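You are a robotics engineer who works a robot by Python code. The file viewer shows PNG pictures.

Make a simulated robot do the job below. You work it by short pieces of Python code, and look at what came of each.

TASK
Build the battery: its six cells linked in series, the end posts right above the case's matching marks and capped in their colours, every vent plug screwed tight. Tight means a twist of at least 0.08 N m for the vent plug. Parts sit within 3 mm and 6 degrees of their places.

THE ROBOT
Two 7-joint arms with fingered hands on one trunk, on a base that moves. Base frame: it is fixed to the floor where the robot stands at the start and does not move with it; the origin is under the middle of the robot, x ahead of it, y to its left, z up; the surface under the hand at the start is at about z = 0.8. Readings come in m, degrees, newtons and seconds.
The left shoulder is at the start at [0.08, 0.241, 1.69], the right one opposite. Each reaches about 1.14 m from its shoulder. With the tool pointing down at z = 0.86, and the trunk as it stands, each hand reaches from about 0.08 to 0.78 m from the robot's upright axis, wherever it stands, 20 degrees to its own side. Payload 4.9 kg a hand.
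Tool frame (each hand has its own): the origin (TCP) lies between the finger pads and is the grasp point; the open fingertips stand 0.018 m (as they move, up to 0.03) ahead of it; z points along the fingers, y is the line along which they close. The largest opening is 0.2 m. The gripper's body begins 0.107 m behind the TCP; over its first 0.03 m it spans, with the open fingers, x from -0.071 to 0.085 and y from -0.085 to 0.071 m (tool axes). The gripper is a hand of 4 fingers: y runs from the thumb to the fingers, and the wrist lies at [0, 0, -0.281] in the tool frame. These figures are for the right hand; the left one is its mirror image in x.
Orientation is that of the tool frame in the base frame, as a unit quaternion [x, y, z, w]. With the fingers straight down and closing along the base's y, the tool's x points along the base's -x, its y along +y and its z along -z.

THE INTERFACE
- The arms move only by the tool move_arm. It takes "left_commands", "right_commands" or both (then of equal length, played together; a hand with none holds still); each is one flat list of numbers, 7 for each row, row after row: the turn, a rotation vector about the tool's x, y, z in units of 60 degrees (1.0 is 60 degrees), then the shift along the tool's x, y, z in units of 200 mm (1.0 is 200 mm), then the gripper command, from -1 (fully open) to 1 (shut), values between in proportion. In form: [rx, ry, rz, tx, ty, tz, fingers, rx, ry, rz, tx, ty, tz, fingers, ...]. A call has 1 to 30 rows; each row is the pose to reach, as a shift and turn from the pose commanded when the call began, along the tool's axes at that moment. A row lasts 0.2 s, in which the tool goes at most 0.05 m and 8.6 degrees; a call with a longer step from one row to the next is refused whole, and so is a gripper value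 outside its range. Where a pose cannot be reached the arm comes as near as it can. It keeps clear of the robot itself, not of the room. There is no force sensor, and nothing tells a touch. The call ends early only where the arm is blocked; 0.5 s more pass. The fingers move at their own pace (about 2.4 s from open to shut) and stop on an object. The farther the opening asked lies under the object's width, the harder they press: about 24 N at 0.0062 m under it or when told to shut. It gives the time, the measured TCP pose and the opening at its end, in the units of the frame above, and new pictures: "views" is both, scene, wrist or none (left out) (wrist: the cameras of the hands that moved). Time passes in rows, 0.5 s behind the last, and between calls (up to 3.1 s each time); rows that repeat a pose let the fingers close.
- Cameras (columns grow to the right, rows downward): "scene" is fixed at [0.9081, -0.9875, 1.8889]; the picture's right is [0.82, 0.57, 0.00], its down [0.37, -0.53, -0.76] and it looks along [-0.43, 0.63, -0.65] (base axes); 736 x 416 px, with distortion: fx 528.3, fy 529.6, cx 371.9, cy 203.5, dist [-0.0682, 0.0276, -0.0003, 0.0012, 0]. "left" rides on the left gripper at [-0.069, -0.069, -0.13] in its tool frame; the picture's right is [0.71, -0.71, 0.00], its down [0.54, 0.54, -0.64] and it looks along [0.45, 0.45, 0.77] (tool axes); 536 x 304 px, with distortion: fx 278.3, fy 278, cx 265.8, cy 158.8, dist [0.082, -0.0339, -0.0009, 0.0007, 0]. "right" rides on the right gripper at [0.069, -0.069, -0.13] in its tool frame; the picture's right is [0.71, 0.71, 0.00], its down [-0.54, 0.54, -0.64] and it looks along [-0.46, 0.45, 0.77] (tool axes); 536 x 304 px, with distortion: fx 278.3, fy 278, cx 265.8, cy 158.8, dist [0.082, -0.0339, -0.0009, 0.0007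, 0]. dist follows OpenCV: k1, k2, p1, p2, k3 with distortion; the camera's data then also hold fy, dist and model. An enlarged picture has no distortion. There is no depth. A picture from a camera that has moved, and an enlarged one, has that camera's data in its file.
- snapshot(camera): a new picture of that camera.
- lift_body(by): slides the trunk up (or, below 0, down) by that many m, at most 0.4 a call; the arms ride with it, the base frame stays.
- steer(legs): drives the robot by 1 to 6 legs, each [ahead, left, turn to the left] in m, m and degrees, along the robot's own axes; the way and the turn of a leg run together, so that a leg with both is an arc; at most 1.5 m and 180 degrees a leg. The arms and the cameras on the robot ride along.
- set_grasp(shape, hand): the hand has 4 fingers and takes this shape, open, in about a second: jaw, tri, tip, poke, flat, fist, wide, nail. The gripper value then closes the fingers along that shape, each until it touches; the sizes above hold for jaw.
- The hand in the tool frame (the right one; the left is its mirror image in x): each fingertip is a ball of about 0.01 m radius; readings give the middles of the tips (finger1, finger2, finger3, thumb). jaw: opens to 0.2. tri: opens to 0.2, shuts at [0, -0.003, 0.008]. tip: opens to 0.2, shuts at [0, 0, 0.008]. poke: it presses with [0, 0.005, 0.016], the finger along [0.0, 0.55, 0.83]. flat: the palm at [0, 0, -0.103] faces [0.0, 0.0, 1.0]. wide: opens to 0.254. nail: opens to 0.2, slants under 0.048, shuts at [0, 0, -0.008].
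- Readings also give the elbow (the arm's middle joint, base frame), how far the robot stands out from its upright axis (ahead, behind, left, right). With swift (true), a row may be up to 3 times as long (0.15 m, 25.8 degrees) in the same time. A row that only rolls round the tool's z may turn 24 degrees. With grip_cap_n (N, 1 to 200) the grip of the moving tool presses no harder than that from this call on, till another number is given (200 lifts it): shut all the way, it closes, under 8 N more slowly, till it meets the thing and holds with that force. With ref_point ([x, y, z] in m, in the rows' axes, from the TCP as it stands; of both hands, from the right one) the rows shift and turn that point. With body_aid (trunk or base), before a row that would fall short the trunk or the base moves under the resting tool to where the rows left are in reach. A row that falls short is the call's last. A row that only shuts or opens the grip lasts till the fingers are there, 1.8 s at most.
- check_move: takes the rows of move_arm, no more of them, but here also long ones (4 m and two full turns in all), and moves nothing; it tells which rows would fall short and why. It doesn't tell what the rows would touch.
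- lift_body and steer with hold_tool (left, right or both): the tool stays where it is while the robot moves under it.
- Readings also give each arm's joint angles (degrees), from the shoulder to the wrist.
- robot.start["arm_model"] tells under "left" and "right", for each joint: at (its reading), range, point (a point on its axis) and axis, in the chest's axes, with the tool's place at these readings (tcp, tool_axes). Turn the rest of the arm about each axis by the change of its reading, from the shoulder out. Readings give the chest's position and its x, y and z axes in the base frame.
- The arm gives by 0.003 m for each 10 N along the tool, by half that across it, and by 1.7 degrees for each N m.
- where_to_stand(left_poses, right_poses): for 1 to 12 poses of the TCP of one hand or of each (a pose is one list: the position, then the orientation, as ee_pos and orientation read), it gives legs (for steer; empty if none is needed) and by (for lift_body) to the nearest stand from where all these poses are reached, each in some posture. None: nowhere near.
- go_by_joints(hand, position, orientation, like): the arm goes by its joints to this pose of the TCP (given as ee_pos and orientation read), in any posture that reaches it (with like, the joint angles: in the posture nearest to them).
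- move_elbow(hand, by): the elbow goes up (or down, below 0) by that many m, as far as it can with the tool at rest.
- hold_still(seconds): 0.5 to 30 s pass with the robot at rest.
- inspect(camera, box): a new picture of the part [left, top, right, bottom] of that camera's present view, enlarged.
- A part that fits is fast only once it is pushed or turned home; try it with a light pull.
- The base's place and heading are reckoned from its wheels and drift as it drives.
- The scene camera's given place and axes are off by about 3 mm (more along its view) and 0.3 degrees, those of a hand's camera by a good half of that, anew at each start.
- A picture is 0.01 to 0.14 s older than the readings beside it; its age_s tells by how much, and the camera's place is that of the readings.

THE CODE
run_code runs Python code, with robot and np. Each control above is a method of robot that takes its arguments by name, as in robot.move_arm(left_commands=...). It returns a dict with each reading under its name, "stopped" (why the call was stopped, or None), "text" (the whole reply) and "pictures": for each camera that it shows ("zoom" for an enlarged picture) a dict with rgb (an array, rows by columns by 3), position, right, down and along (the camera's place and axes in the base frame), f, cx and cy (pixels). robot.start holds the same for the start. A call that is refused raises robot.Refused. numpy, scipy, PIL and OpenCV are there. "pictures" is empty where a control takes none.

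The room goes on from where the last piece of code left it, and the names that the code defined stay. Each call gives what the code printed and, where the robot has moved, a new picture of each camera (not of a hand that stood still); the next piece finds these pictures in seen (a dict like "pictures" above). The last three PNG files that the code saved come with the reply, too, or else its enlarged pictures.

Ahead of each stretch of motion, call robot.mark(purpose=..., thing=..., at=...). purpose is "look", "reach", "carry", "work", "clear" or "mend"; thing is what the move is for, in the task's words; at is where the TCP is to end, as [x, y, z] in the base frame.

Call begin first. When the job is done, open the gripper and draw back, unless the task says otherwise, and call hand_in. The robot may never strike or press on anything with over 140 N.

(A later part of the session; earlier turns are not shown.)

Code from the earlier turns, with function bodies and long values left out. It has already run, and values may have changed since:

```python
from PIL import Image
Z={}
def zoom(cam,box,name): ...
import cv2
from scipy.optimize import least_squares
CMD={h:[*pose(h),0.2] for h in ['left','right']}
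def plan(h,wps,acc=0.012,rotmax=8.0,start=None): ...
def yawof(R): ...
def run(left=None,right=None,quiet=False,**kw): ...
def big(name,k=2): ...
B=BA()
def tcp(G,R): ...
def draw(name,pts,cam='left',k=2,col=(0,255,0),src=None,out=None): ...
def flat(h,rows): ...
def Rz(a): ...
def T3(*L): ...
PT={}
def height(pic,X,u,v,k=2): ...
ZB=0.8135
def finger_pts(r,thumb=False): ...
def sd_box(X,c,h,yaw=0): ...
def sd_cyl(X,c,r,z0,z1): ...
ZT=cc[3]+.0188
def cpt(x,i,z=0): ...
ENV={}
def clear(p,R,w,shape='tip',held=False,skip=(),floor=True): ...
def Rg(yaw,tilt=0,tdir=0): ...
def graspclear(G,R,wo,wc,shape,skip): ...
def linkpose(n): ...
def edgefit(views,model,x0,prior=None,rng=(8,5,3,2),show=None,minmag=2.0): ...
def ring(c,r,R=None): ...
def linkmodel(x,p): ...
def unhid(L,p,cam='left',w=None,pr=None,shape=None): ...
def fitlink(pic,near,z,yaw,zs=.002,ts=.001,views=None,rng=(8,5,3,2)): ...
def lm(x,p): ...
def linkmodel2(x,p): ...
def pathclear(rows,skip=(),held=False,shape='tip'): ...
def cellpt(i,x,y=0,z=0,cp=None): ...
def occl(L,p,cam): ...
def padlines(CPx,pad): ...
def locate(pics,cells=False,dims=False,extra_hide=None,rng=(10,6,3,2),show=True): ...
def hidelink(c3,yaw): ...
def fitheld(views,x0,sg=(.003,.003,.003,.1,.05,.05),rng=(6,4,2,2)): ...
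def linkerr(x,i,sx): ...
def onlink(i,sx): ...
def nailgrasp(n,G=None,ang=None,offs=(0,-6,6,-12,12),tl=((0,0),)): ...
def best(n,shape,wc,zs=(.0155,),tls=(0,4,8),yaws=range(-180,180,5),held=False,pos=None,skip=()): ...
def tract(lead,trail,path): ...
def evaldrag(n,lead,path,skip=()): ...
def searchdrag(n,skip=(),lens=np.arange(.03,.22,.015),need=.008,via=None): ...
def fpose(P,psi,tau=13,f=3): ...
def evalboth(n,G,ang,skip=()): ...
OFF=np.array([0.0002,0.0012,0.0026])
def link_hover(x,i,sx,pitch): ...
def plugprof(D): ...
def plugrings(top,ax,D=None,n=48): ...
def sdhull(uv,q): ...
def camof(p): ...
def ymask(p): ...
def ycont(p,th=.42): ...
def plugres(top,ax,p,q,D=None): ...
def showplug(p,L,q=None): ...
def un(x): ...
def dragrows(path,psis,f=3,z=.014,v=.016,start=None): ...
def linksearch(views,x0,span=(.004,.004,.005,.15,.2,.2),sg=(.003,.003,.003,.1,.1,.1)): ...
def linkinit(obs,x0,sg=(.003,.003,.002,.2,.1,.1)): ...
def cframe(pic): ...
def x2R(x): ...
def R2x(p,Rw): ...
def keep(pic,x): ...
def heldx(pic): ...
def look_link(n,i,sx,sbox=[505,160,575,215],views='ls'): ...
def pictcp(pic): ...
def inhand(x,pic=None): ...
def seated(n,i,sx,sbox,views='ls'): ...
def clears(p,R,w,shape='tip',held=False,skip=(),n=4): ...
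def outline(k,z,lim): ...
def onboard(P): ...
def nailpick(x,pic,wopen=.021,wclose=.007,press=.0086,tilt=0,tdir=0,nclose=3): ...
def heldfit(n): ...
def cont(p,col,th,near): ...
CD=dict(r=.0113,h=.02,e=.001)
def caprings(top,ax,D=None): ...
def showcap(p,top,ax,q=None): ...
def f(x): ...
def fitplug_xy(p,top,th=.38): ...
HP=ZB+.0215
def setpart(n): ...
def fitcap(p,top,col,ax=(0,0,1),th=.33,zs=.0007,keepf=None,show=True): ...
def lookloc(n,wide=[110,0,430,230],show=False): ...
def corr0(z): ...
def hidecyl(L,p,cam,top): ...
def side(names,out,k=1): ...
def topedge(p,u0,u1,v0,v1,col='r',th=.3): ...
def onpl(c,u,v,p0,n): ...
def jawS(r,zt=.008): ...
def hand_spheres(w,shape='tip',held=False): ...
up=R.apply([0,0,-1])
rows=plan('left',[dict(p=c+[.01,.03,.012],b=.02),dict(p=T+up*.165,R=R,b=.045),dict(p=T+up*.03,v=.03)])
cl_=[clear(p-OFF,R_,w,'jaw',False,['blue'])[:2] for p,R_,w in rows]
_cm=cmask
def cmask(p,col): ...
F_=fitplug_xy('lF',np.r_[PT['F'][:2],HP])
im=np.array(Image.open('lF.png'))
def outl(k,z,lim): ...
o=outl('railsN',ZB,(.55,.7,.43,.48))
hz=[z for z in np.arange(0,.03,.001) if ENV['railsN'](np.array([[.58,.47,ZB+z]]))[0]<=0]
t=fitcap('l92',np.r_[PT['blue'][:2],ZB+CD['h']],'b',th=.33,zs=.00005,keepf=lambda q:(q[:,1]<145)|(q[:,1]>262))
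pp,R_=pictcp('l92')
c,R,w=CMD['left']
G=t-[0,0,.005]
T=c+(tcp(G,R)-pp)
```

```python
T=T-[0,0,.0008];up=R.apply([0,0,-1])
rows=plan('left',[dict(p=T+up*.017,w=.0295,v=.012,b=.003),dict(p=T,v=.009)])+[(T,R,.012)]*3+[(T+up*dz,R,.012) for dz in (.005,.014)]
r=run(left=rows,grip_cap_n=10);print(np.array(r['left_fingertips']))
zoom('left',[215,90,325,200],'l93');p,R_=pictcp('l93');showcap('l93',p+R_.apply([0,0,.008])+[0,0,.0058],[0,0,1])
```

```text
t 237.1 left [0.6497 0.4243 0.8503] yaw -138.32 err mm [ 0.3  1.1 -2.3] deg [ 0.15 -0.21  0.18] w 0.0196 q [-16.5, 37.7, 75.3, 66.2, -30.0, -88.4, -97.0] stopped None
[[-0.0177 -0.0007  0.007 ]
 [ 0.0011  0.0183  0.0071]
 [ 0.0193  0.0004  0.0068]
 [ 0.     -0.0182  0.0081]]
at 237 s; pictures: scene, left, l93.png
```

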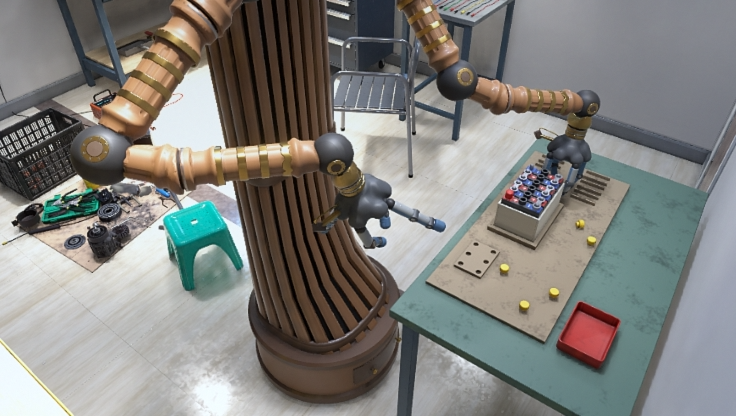

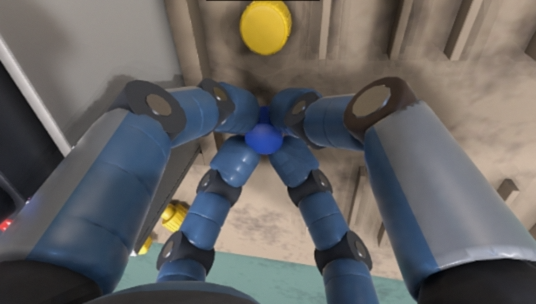

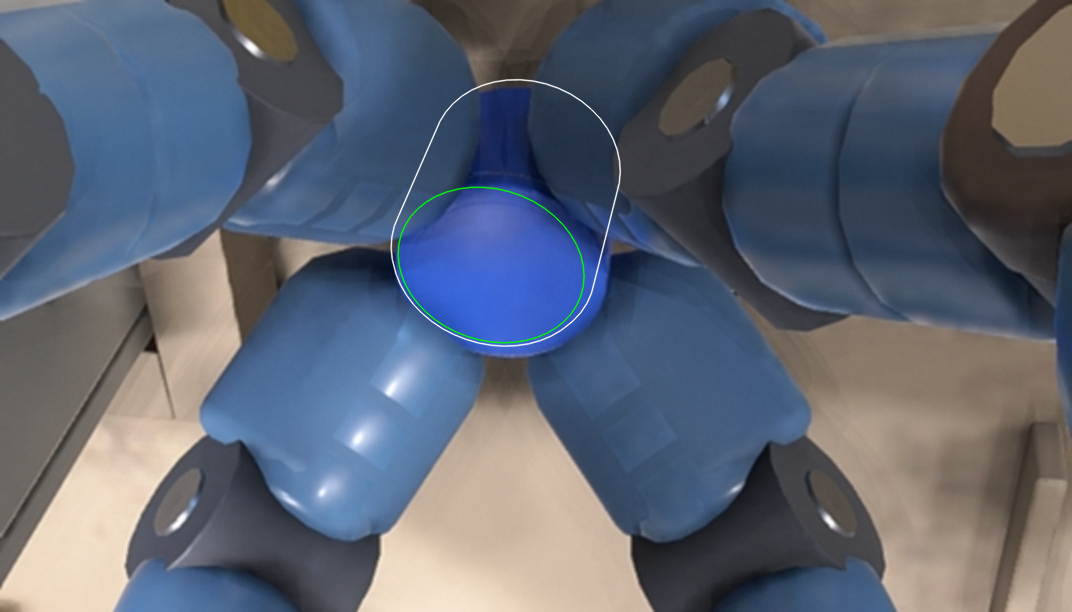

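```python
ENV.pop('blue');P=cellpt(6,-.042,0,.017);c,R0,w=CMD['left'];up=R0.apply([0,0,-1]);R=Rg(-136,3,85);Hc=P+[0,0,.007]-R.apply([0,0,.021])+OFF
rows=plan('left',[dict(p=c+up*.155,R=Rg(-138,8,85),v=.04,b=.04),dict(p=Hc+[0,0,.022],R=R,v=.035,b=.02),dict(p=Hc,v=.012)],acc=.01)
cl_=[clear(p-OFF,R_,.018,'jaw')[:2] for p,R_,w in rows];print(len(rows),cl_)
print([round(float(min(f(np.array([p-OFF+R_.apply([0,0,.022])])).min() for f in ENV.values()))-.011,3) for p,R_,w in rows])
if min(cl_)[0]>.006:
    robot.mark(purpose='carry',thing='blue cap',at=[float(v) for v in Hc-[0,0,.022]])
    r=run(left=rows);print(np.array(r['left_fingertips']))
    pt,Rt=lookloc('94',show=True);print('tcp',pt,'post',P,'foot-post',((pt+Rt.apply([0,0,.021])-P)*1000).round(1))
    zoom('scene',[515,150,545,178],'s94');showcap('s94',pt+Rt.apply([0,0,.0008]),Rt.apply([0,0,-1]))
```

```text
11 [(0.0101, 'case'), (0.0173, 'case'), (0.0314, 'case'), (0.0499, 'neck6'), (0.0674, 'on_L5'), (0.0547, 'neck6'), (0.0403, 'post6-1'), (0.0335, 'post6-1'), (0.0318, 'post6-1'), (0.0214, 'post6-1'), (0.0139, 'post6-1')]
[0.03, 0.04, 0.051, 0.062, 0.072, 0.052, 0.033, 0.021, 0.015, 0.004, -0.005]
t 239.6 left [0.5747 0.3532 0.9759] yaw -136.12 err mm [ 0.6 -1.3 -3.2] deg [-0.04 -0.13 -0.16] w 0.0196 q [-48.1, 31.7, 86.2, 102.8, -30.3, -105.0, -91.1] stopped None
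[[-0.0177 -0.0007  0.007 ]
 [ 0.0011  0.0183  0.0071]
 [ 0.0185  0.      0.0067]
 [ 0.     -0.0182  0.0081]]
locate n 170 med 0.29 cam [-0.4 -0.4 -1. ] [ 0.03 -0.01  0.02]
tcp [0.5744 0.3521 0.9758] post [0.5738 0.3522 0.9485] foot-post [ 0.6 -1.2  6.3]
at 240 s; pictures: scene, left, lb94.png, la94.png, s94.png
```

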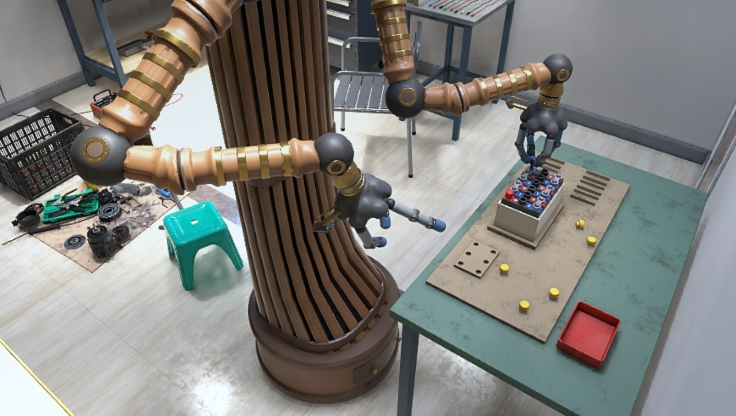

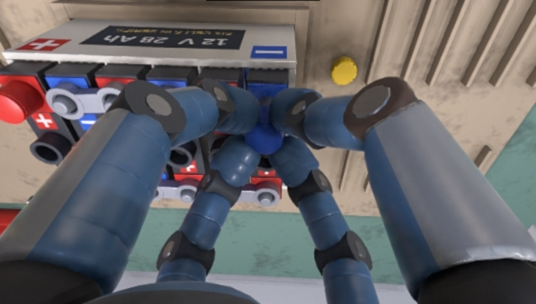

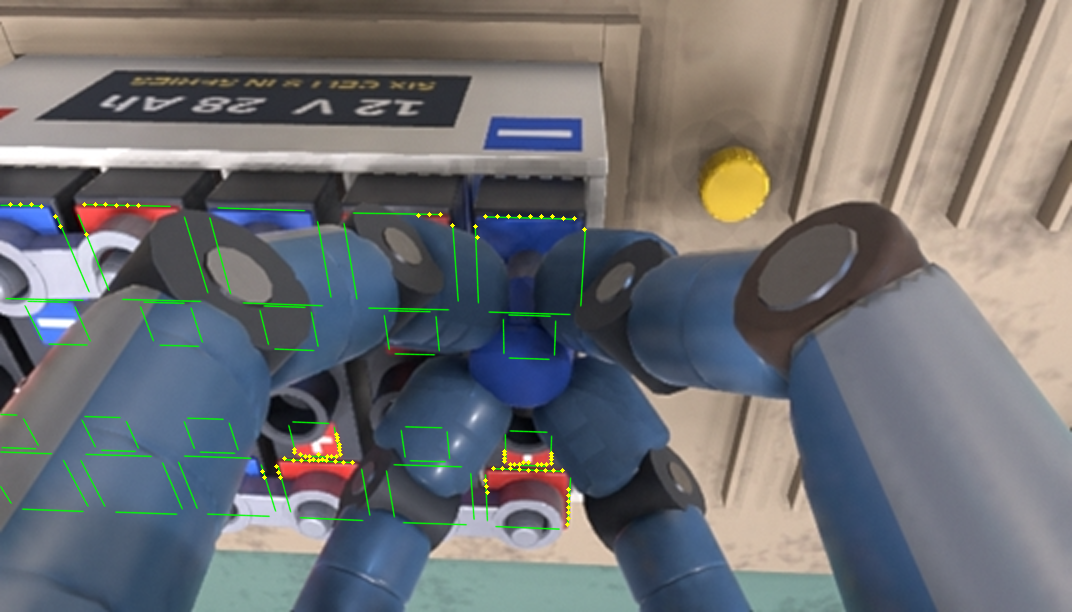

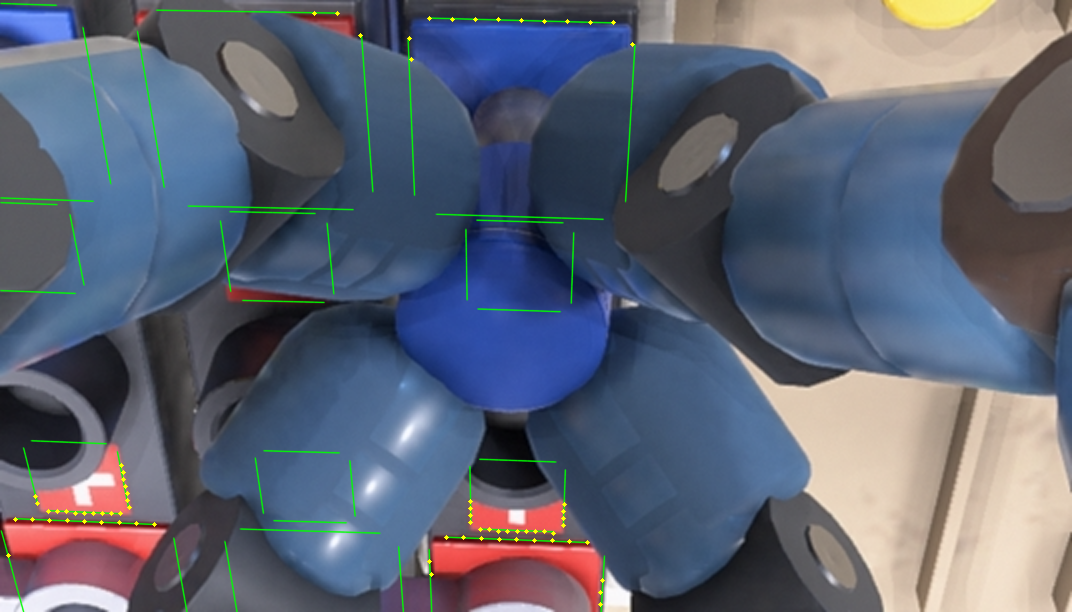

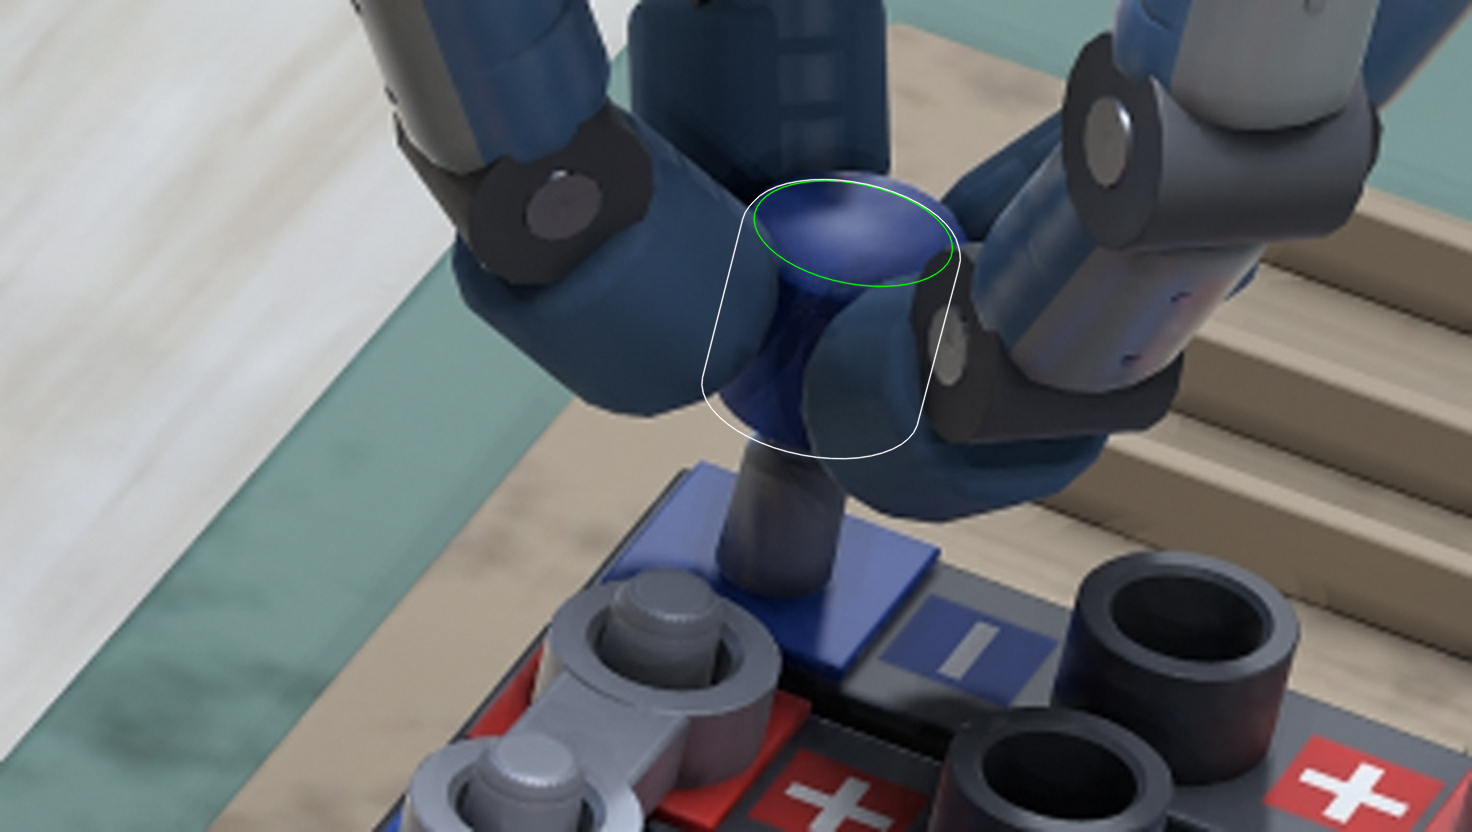

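```python
c,R,w=CMD['left'];dd=np.array([-.0005,0,0])
robot.mark(purpose='work',thing='blue cap (press it home)',at=[float(v) for v in c+dd-[0,0,.025]])
rows=[(c+dd-[0,0,dz],R,w) for dz in (.002,.006,.010,.014,.018,.021,.0235,.0255)]
r=run(left=rows);print(np.array(r['left_fingertips']))
pt,Rt=lookloc('95');print('tcp',pt,'cmd-OFF',CMD['left'][0]-OFF)
zoom('scene',[515,150,545,178],'s95');showcap('s95',np.r_[P[:2],.9335+CD['h']],[0,0,1])
```

```text
t 241.4 left [0.5742 0.3533 0.9534] yaw -136.17 err mm [ 0.6 -1.2 -0.2] deg [-0.03 -0.13 -0.2 ] w 0.0194 q [-48.5, 30.5, 87.2, 100.4, -28.7, -102.5, -90.2] stopped None
[[-0.0177 -0.0007  0.007 ]
 [ 0.0002  0.0172  0.0073]
 [ 0.0185  0.      0.0067]
 [ 0.     -0.0182  0.0081]]
locate n 123 med 0.53 cam [-1.2  0.5 -0.3] [-0.03 -0.05  0.48]
tcp [0.5737 0.3531 0.9542] cmd-OFF [0.5734 0.3533 0.951 ]
at 241 s; pictures: scene, left, la95.png, lb95.png, s95.png
```

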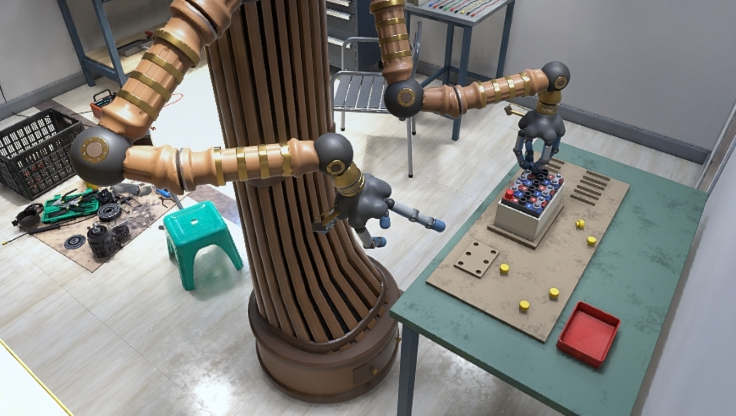

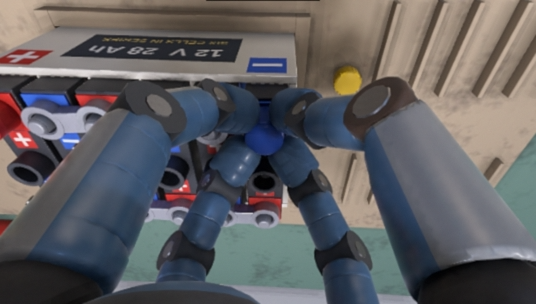

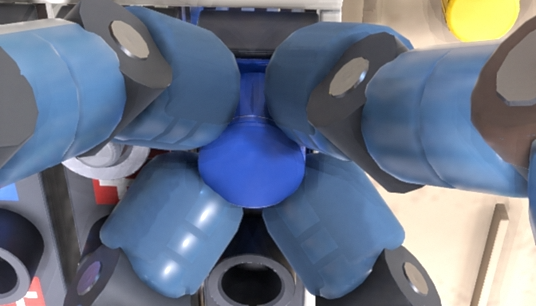

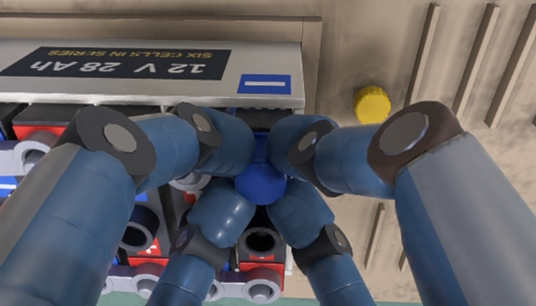

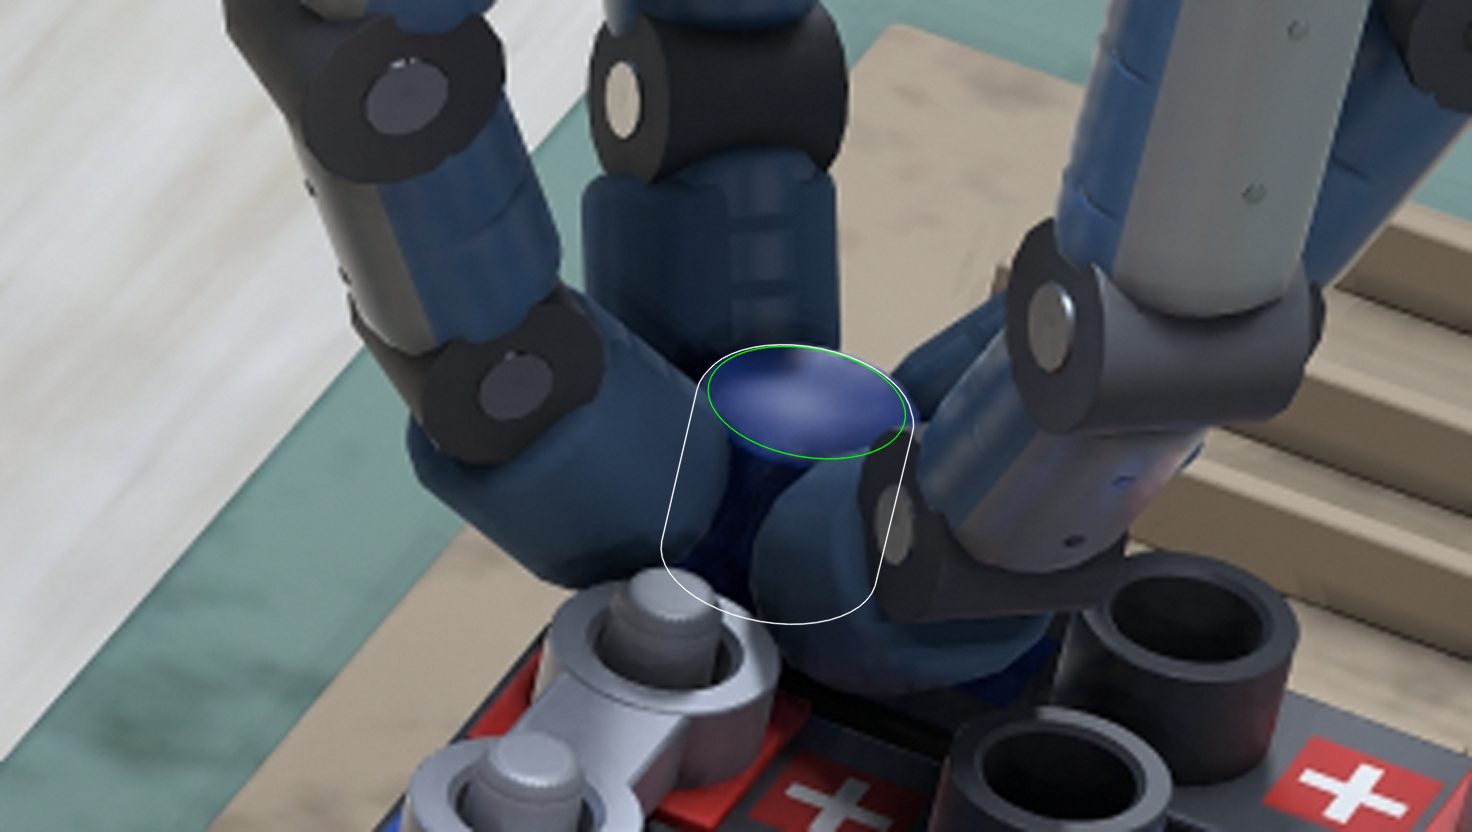

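```python
c,R,w=CMD['left'];T=c+[0,0,.003]
robot.mark(purpose='clear',thing='blue cap',at=[float(v) for v in T+[0,0,.035]])
rows=[(T,R,w),(T,R,.031),(T,R,.031)]+plan('left',[dict(p=T+[0,0,.035],v=.014)],start=(T,R,.031))
r=run(left=rows)
zoom('scene',[515,150,545,178],'s96');showcap('s96',np.r_[P[:2],.9335+CD['h']],[0,0,1])
ENV['capB']=lambda X:sd_cyl(X,cellpt(6,-.042),.0108,ZT,.9537)
out=[]
for t in (4,6,8,10):
    for td in range(45,136,15):
        for y in range(35,56,2):
            R=Rg(y,t,td);T=tcp(np.r_[PT['F'][:2],ZB+.018],R);out.append((clear(T,R,.029,'jaw',False,['F']),y,t,td))
for t in (4,6,8,10): o=max(o for o in out if o[2]==t);R=Rg(*o[1:]);print(o[1:],clears(tcp(np.r_[PT['F'][:2],ZB+.018],R),R,.029,'jaw',False,['F'],4))
```

```text
t 244.4 left [0.5751 0.3542 0.9891] yaw -136.02 err mm [ 1.5 -0.3 -2.5] deg [ 0.07 -0.08 -0.05] w 0.032 q [-47.6, 31.9, 85.2, 104.1, -30.7, -106.7, -91.5] stopped None
(45, 4, 120) [(-0.4, 'case', 'f3s0'), (1.1, 'railsN', 'f2s2'), (6.0, 'capB', 'palm'), (8.6, 'heads', 'f4s0')]
(43, 6, 75) [(0.9, 'railsN', 'f2s2'), (1.2, 'case', 'f4s0'), (10.4, 'heads', 'f4s0'), (12.0, 'frame', 'f4s2')]
(41, 8, 60) [(0.7, 'railsN', 'f2s2'), (0.8, 'case', 'f4s0'), (10.5, 'heads', 'f4s0'), (11.3, 'frame', 'f4s2')]
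(41, 10, 60) [(0.4, 'railsN', 'f2s2'), (2.5, 'case', 'f4s0'), (11.7, 'frame', 'f4s2'), (12.9, 'heads', 'f4s0')]
at 244 s; pictures: scene, left, s96.png
```

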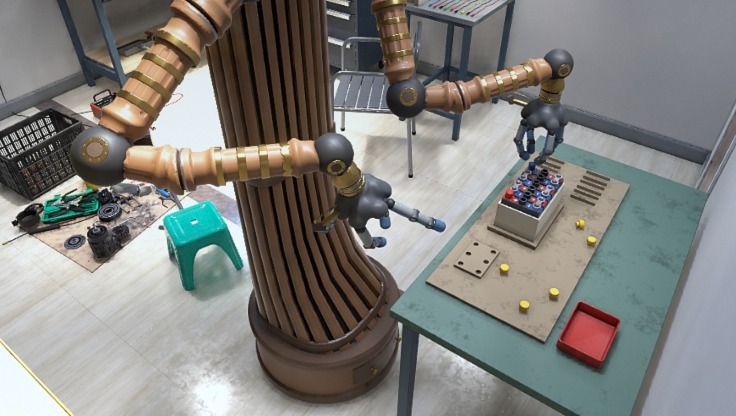

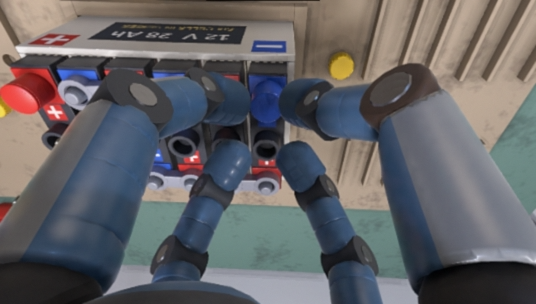

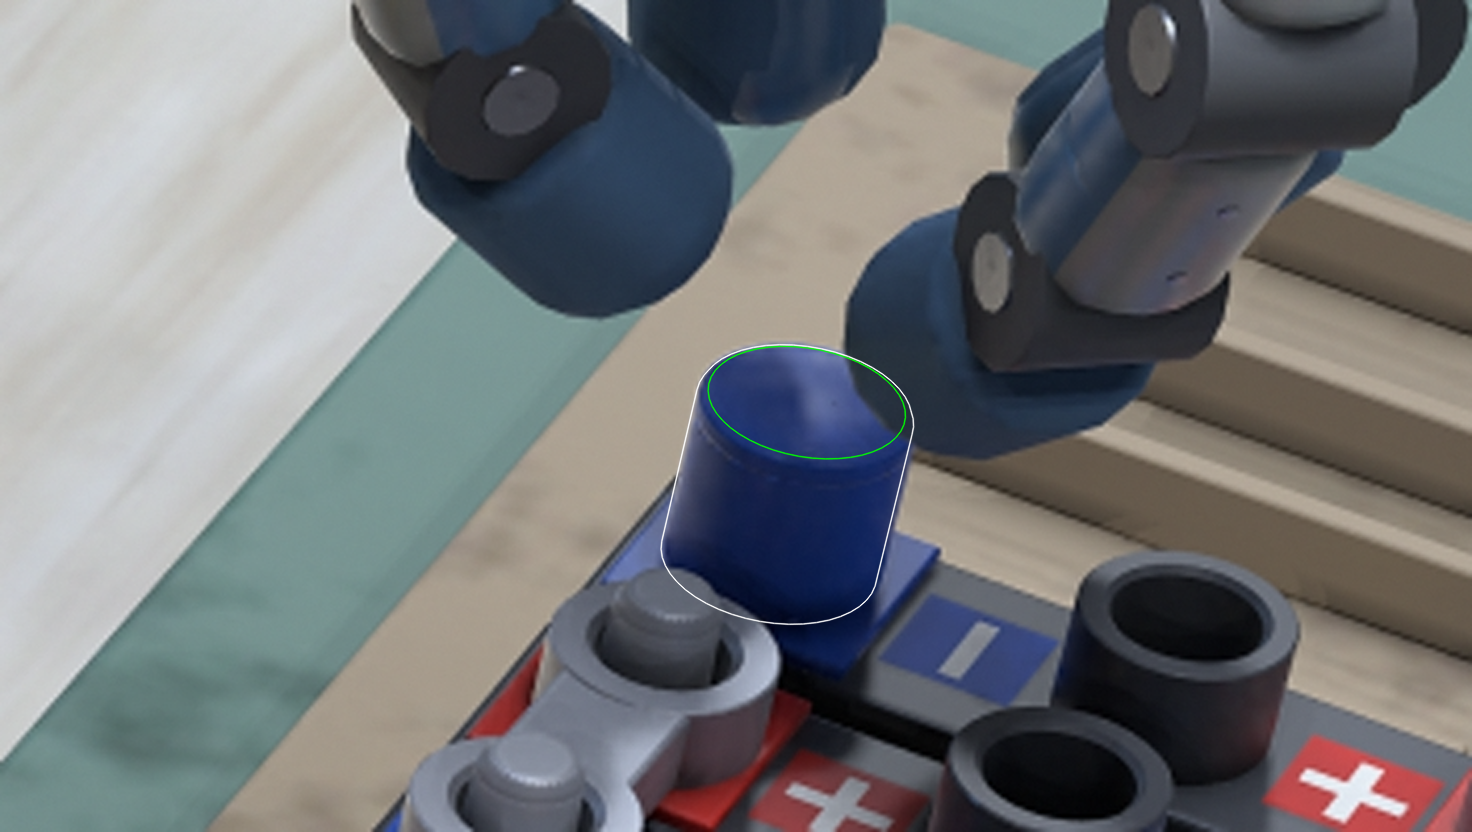

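```python
R=Rg(43,7.5,80);G=np.r_[PT['F'][:2],ZB+.018];T=tcp(G,R)+OFF;up=R.apply([0,0,-1]);c,R0,w=CMD['left']
rows=plan('left',[dict(p=c+[.008,.045,.012],R=Rg(-50,5,80),b=.02),dict(p=T+up*.135,R=Rg(38,7.5,80),b=.03),dict(p=T+up*.10,R=R,b=.01),dict(p=T+up*.028,v=.03,w=.030)],rotmax=18)
cl_=[clear(p-OFF,R_,w,'jaw',False,['F'])[:2] for p,R_,w in rows];print(len(rows),cl_,[round(yawof(R_)) for p,R_,w in rows])
if min(cl_)[0]>.003:
    robot.mark(purpose='reach',thing='vent plug behind the case',at=[float(v) for v in T])
    r=run(left=rows,swift=True);print(np.array(r['left_fingertips']))
    zoom('left',[205,60,335,190],'l97');big('l97')
```

```text
16 [(0.0215, 'capB'), (0.0216, 'capB'), (0.0232, 'capB'), (0.0257, 'capB'), (0.0278, 'capB'), (0.0324, 'capB'), (0.0318, 'capB'), (0.0316, 'capB'), (0.0338, 'capB'), (0.0407, 'capB'), (0.0445, 'neck6'), (0.0395, 'neck6'), (0.0287, 'heads'), (0.0184, 'heads'), (0.0112, 'case'), (0.0071, 'case')] [-130, -120, -106, -89, -72, -55, -38, -21, -4, 13, 30, 41, 43, 43, 43, 43]
t 248.0 left [0.5985 0.4283 0.8677] yaw 43.02 err mm [ 1.9 -1.8 -2.1] deg [ 0.09  0.   -0.21] w 0.0309 q [-22.8, 58.5, 111.8, 79.9, -58.3, -73.6, 62.5] stopped None
[[-0.025   0.0004  0.0079]
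 [ 0.0001  0.0254  0.0079]
 [ 0.0246 -0.0001  0.0076]
 [-0.001  -0.0249  0.0078]]
at 248 s; pictures: scene, left, l97.png
```

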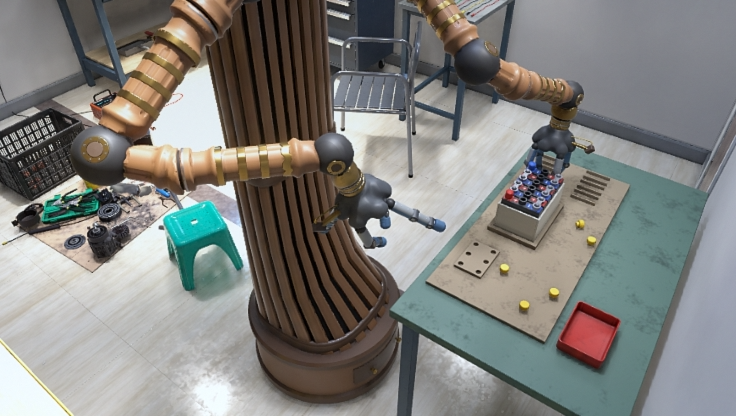

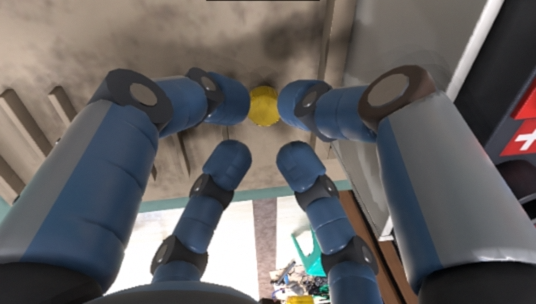

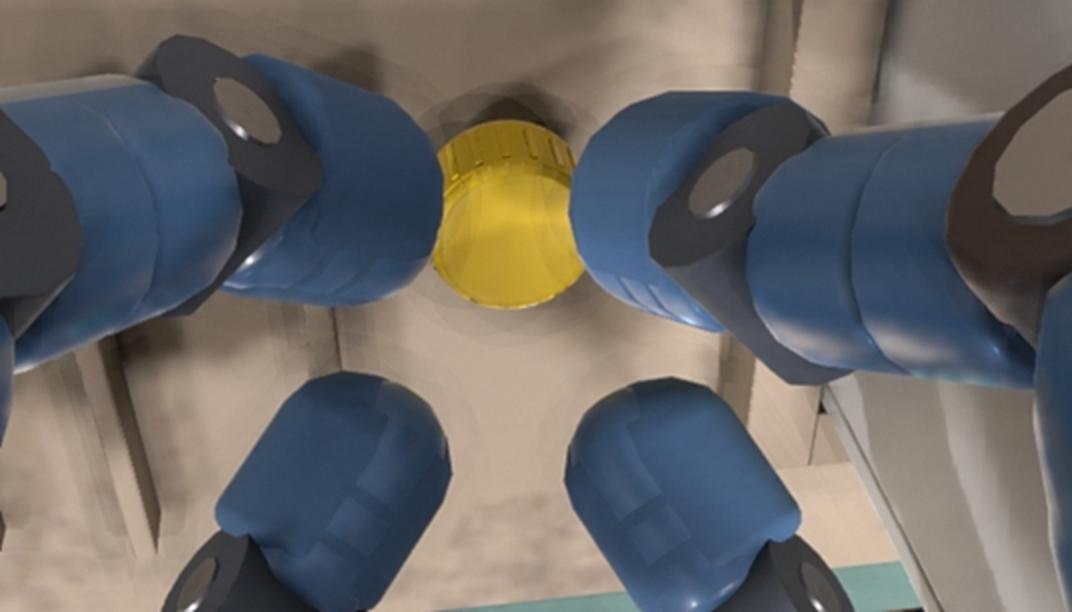

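```python
def freeedge(p,q,k=5):
    im=Z[p]['rgb'].astype(float);bl=(im[...,2]>im[...,0]*1.12+2).astype(np.uint8);bl=cv2.dilate(bl,np.ones((2*k+1,2*k+1),np.uint8));H_,W_=bl.shape
    i=np.clip(np.round(q[:,1]).astype(int),0,H_-1);j=np.clip(np.round(q[:,0]).astype(int),0,W_-1);return (bl[i,j]==0)&(i>1)&(j>1)&(i<H_-2)&(j<W_-2)
def fitplug(p,top,ax=(0,0,1),th=.42,zs=.0005,show=True):
    q=cont(p,'y',th,top-[0,0,.006]);q=q[freeedge(p,q)];x=np.array(top,float)
    for fs in (3,.7): x=(r_:=least_squares(lambda x:np.r_[plugres(x,ax,p,q),[(x[2]-top[2])/zs*.5]*6],x,loss='cauchy',f_scale=fs,x_scale=.001)).x
    if show: showplug(p,[(x,ax)],q)
    s=''
    if camof(p)=='left': pp,R_=pictcp(p);s=f'rel {((x-pp)*1000).round(1)} tool {(R_.inv().apply(x-pp)*1000).round(1)} pictcp-cmd {((pp-CMD["left"][0]+OFF)*1000).round(1)}'
    print('plug',x,s,'n',len(q),'med',np.median(np.abs(r_.fun)).round(2));return x
t=fitplug('l97',PT['F'],zs=.0002)
pp,R_=pictcp('l97');c,R,w=CMD['left'];G=t-[0,0,.0038];T=c+(tcp(G,R)-pp);print(T-c,T-OFF-tcp(PT['F']-[0,0,.0038],R),clears(tcp(G,R),R,.029,'jaw',False,['F']))
```

```text
plug [0.5965 0.4231 0.8333] rel [ -1.2  -5.3 -33. ] tool [ 1.  -0.5 33.5] pictcp-cmd [ 1.3 -0.5 -0.8] n 94 med 0.16
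[-0.001  -0.0043 -0.0289] [-0.0003 -0.0007 -0.0008] [(-0.6, 'railsN', 'f2s2'), (1.7, 'case', 'f4s0'), (10.5, 'frame', 'f4s2'), (11.5, 'heads', 'f4s0')]
at 248 s; pictures: l97.png
```

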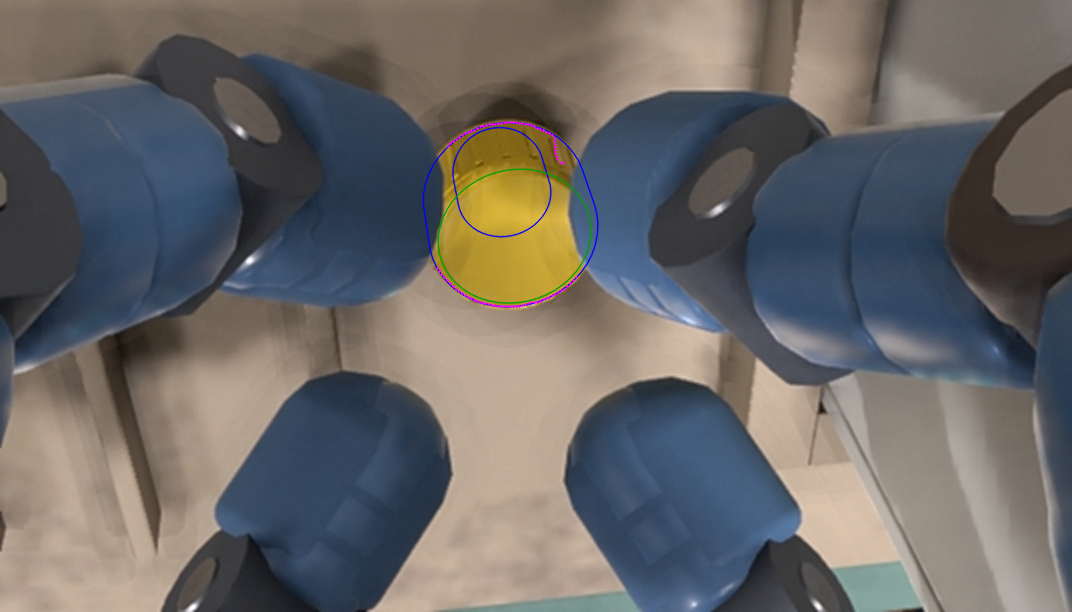

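```python
T=tcp(PT['F']-[0,0,.0038],R)+OFF+[.0002,-.0005,0];up=R.apply([0,0,-1]);print(T-c)
rows=plan('left',[dict(p=T+up*.017,v=.012,b=.003),dict(p=T,v=.008)])+[(T,R,.013)]*3+[(T+up*dz,R,.013) for dz in (.005,.014)]
r=run(left=rows,grip_cap_n=8);print(np.array(r['left_fingertips']))
zoom('left',[215,90,325,200],'l98');p,R_=pictcp('l98');showplug('l98',[(p+R_.apply([0,0,.004]),R_.apply([0,0,-1]))])
```

```text
[-0.0004 -0.0041 -0.0281]
t 251.1 left [0.596  0.4267 0.8553] yaw 43.02 err mm [-0.5 -1.1 -0.3] deg [ 0.09  0.   -0.21] w 0.0214 q [-22.9, 57.3, 111.9, 78.6, -57.4, -72.7, 63.1] stopped None
[[-0.0183 -0.0014  0.007 ]
 [ 0.0002  0.018   0.008 ]
 [ 0.0204  0.0001  0.0066]
 [ 0.0001 -0.0196  0.0081]]
at 251 s; pictures: scene, left, l98.png
```

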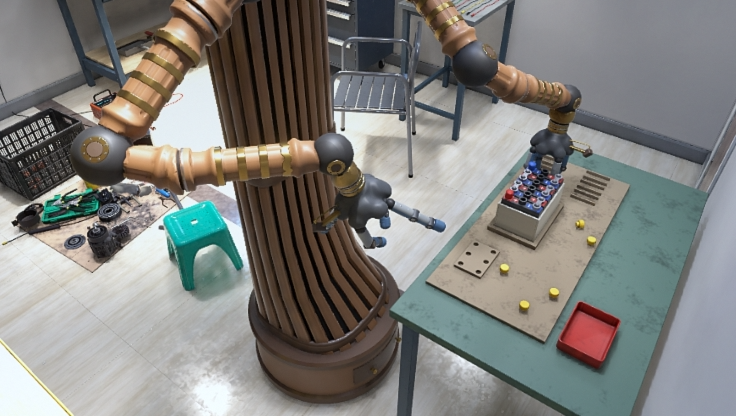

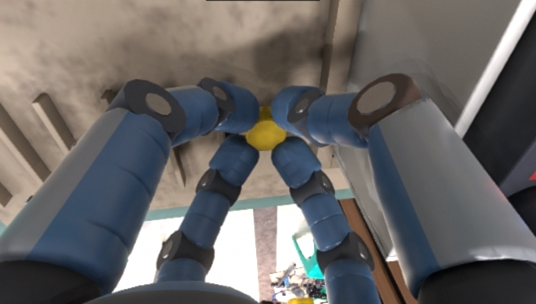

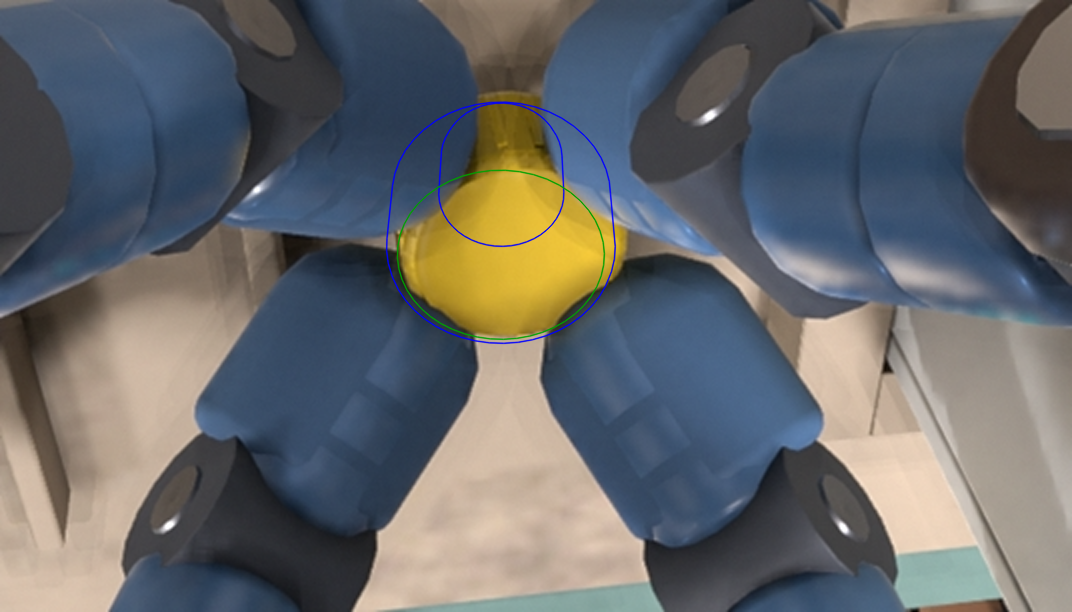

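```python
ENV.pop('F');N5=cellpt(5,0,0,.0125);c,R0,w=CMD['left'];up=R0.apply([0,0,-1]);R=Rz(65)*Rg(43,4,80);Hc=N5+[0,0,.005+.0185]-R.apply([0,0,.008])+OFF
rows=plan('left',[dict(p=c+up*.11,R=R0,v=.04,b=0),dict(p=c+up*.15,R=Rz(10)*R0,v=.04,b=.03),dict(p=Hc+[0,0,.022],R=R,v=.035,b=.02),dict(p=Hc,v=.012)],acc=.01,rotmax=14)
cl_=[clear(p-OFF,R_,.02,'jaw')[:2] for p,R_,w in rows];print(len(rows),cl_)
print([round(float(min(f(np.array([p-OFF+R_.apply([0,0,.0265])])).min() for f in ENV.values()))-.007,3) for p,R_,w in rows])
if min(cl_)[0]>.003:
    robot.mark(purpose='carry',thing='vent plug for cell 5',at=[float(v) for v in Hc-[0,0,.01]])
    r=run(left=rows,swift=True);print(np.array(r['left_fingertips']))
    pt,Rt=lookloc('99',show=True);print('tcp',pt,'neck',N5)
    zoom('scene',[522,158,552,186],'s99');big('s99')
```

```text
12 [(0.0077, 'case'), (0.0158, 'heads'), (0.0288, 'heads'), (0.0421, 'capB'), (0.0602, 'capB'), (0.0481, 'capB'), (0.0355, 'capB'), (0.0267, 'capB'), (0.0303, 'capB'), (0.031, 'capB'), (0.021, 'neck6'), (0.0128, 'neck6')]
[0.023, 0.037, 0.054, 0.061, 0.074, 0.055, 0.031, 0.021, 0.021, 0.017, 0.006, -0.002]
t 254.0 left [0.614  0.3185 0.9733] yaw 107.98 err mm [-0.5 -2.1 -4.8] deg [ 0.06 -0.2  -0.08] w 0.0212 q [-38.9, 76.0, 120.3, 100.8, -63.9, -65.3, 125.3] stopped None
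[[-0.0181 -0.001   0.0076]
 [ 0.0002  0.018   0.008 ]
 [ 0.0192 -0.0005  0.0071]
 [ 0.0001 -0.0196  0.0081]]
locate n 391 med 0.28 cam [0.1 0.6 0.4] [-0.04 -0.01  0.  ]
tcp [0.613  0.318  0.9739] neck [0.6147 0.3191 0.944 ]
at 254 s; pictures: scene, left, lb99.png, la99.png, s99.png
```

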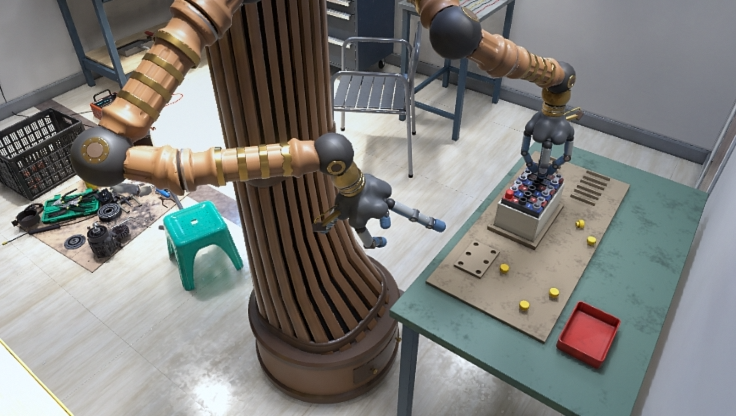

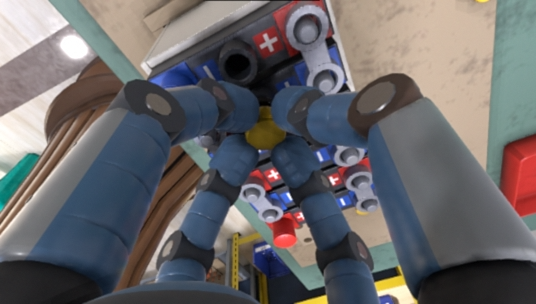

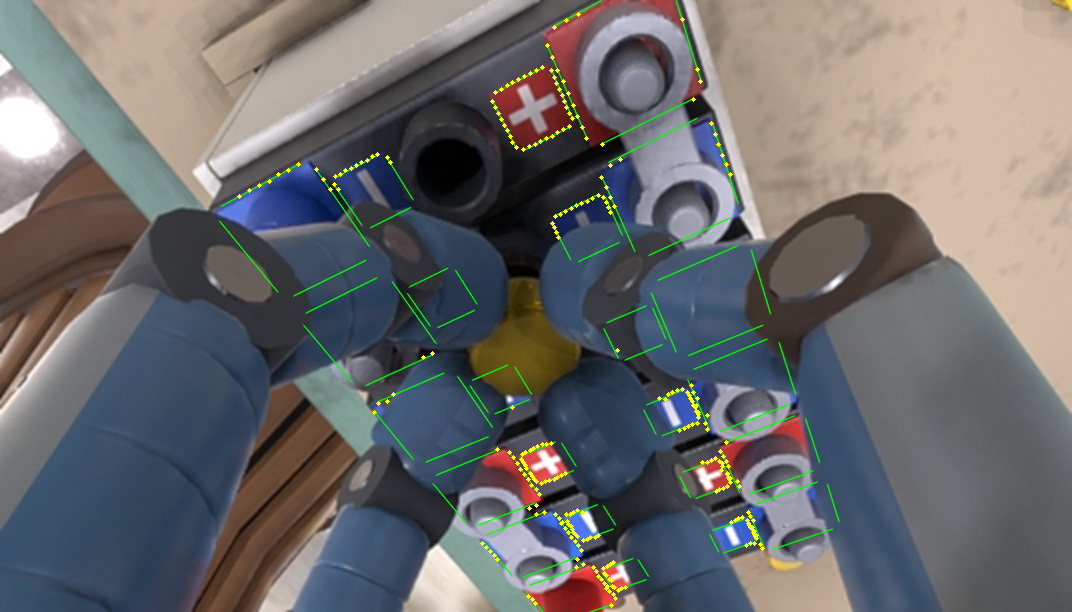

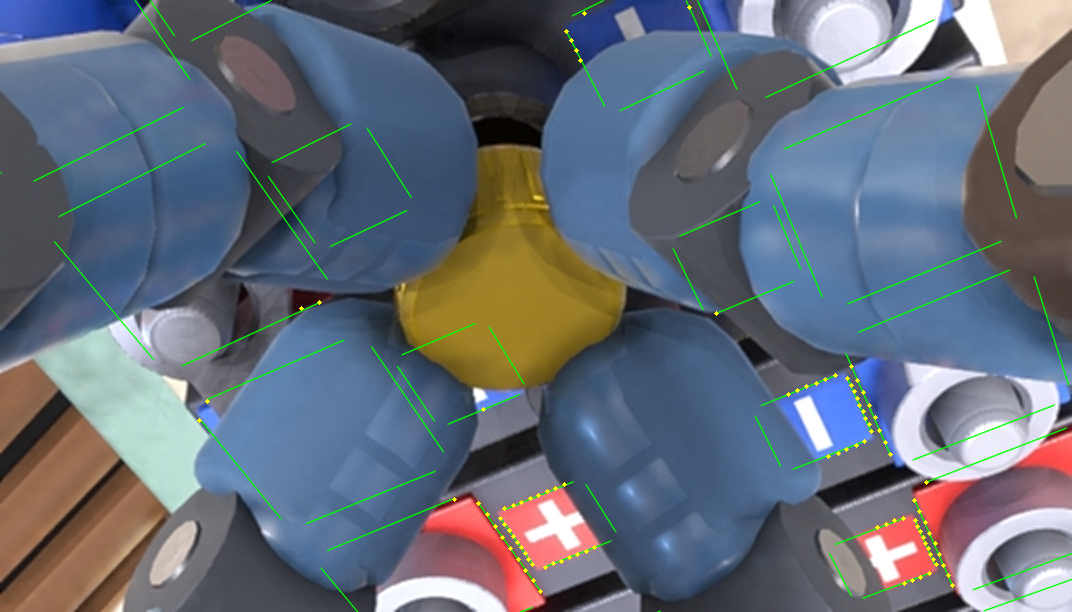

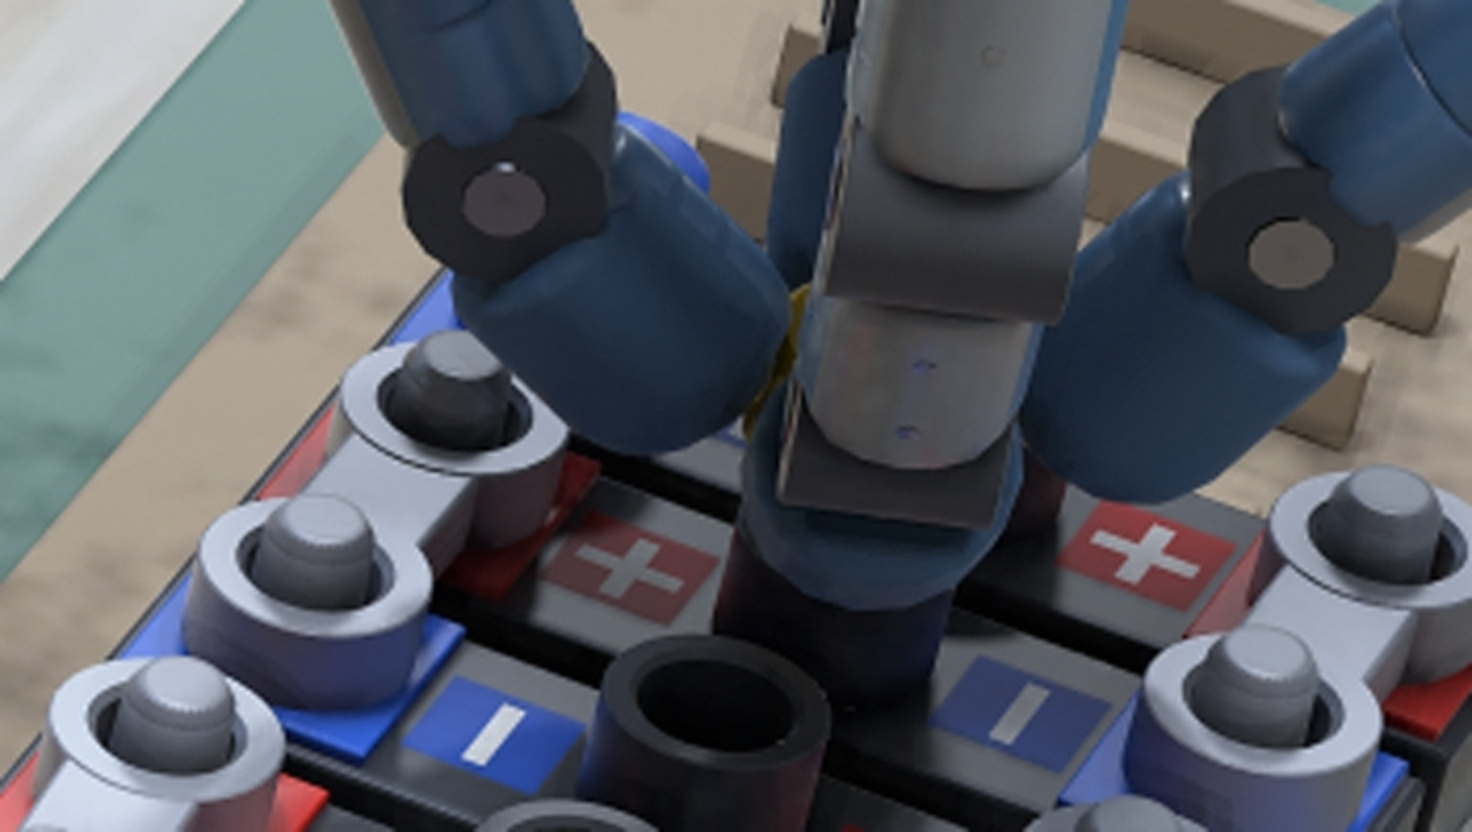

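```python
zoom('left',[238,98,294,154],'l99');big('l99')
R_pick=Rg(43,7.5,80);axt=R_pick.inv().apply([0,0,1]);print('plug axis in tool if as picked',axt)
c=B.cam('l99','left');o,M=cframe('l99');print(pt)
def ribs(top,ax,ph=0,n=24):
    ax=np.array(ax,float);a=np.cross(ax,[0,1,0]);a/=np.linalg.norm(a);b=np.cross(ax,a)
    return [np.array([top+.012*(np.cos(t)*a+np.sin(t)*b)-ax*z for z in (.002,.011)]) for t in ph+np.arange(n)*2*np.pi/n]
ax=Rt.apply(axt*.8+np.array([0,0,-1])*.2);ax/=np.linalg.norm(ax);top=pt+Rt.apply([.0006,-.0008,.008])+ax*.0032
showplug('l99',[(top,ax)]);im=np.array(Image.open('l99.png'));draw('l99',[L for L in ribs(top,ax) if (L[0]-top)@(o-top)>0]+[ring(N5,.0105),ring(N5,.0077)],'left',src=im,col=(255,0,0),out='l99b');big('l99')
print('stub foot - neck',((top-ax*.0215-N5)*1000).round(1),'ax',ax)
```

```text
plug axis in tool if as picked [ 0.1042 -0.0786 -0.9914]
[0.613  0.318  0.9739]
stub foot - neck [-0.8 -1.4  3.7] ax [ 0.0265 -0.0211  0.9994]
at 254 s; pictures: l99b.png, l99.png
```

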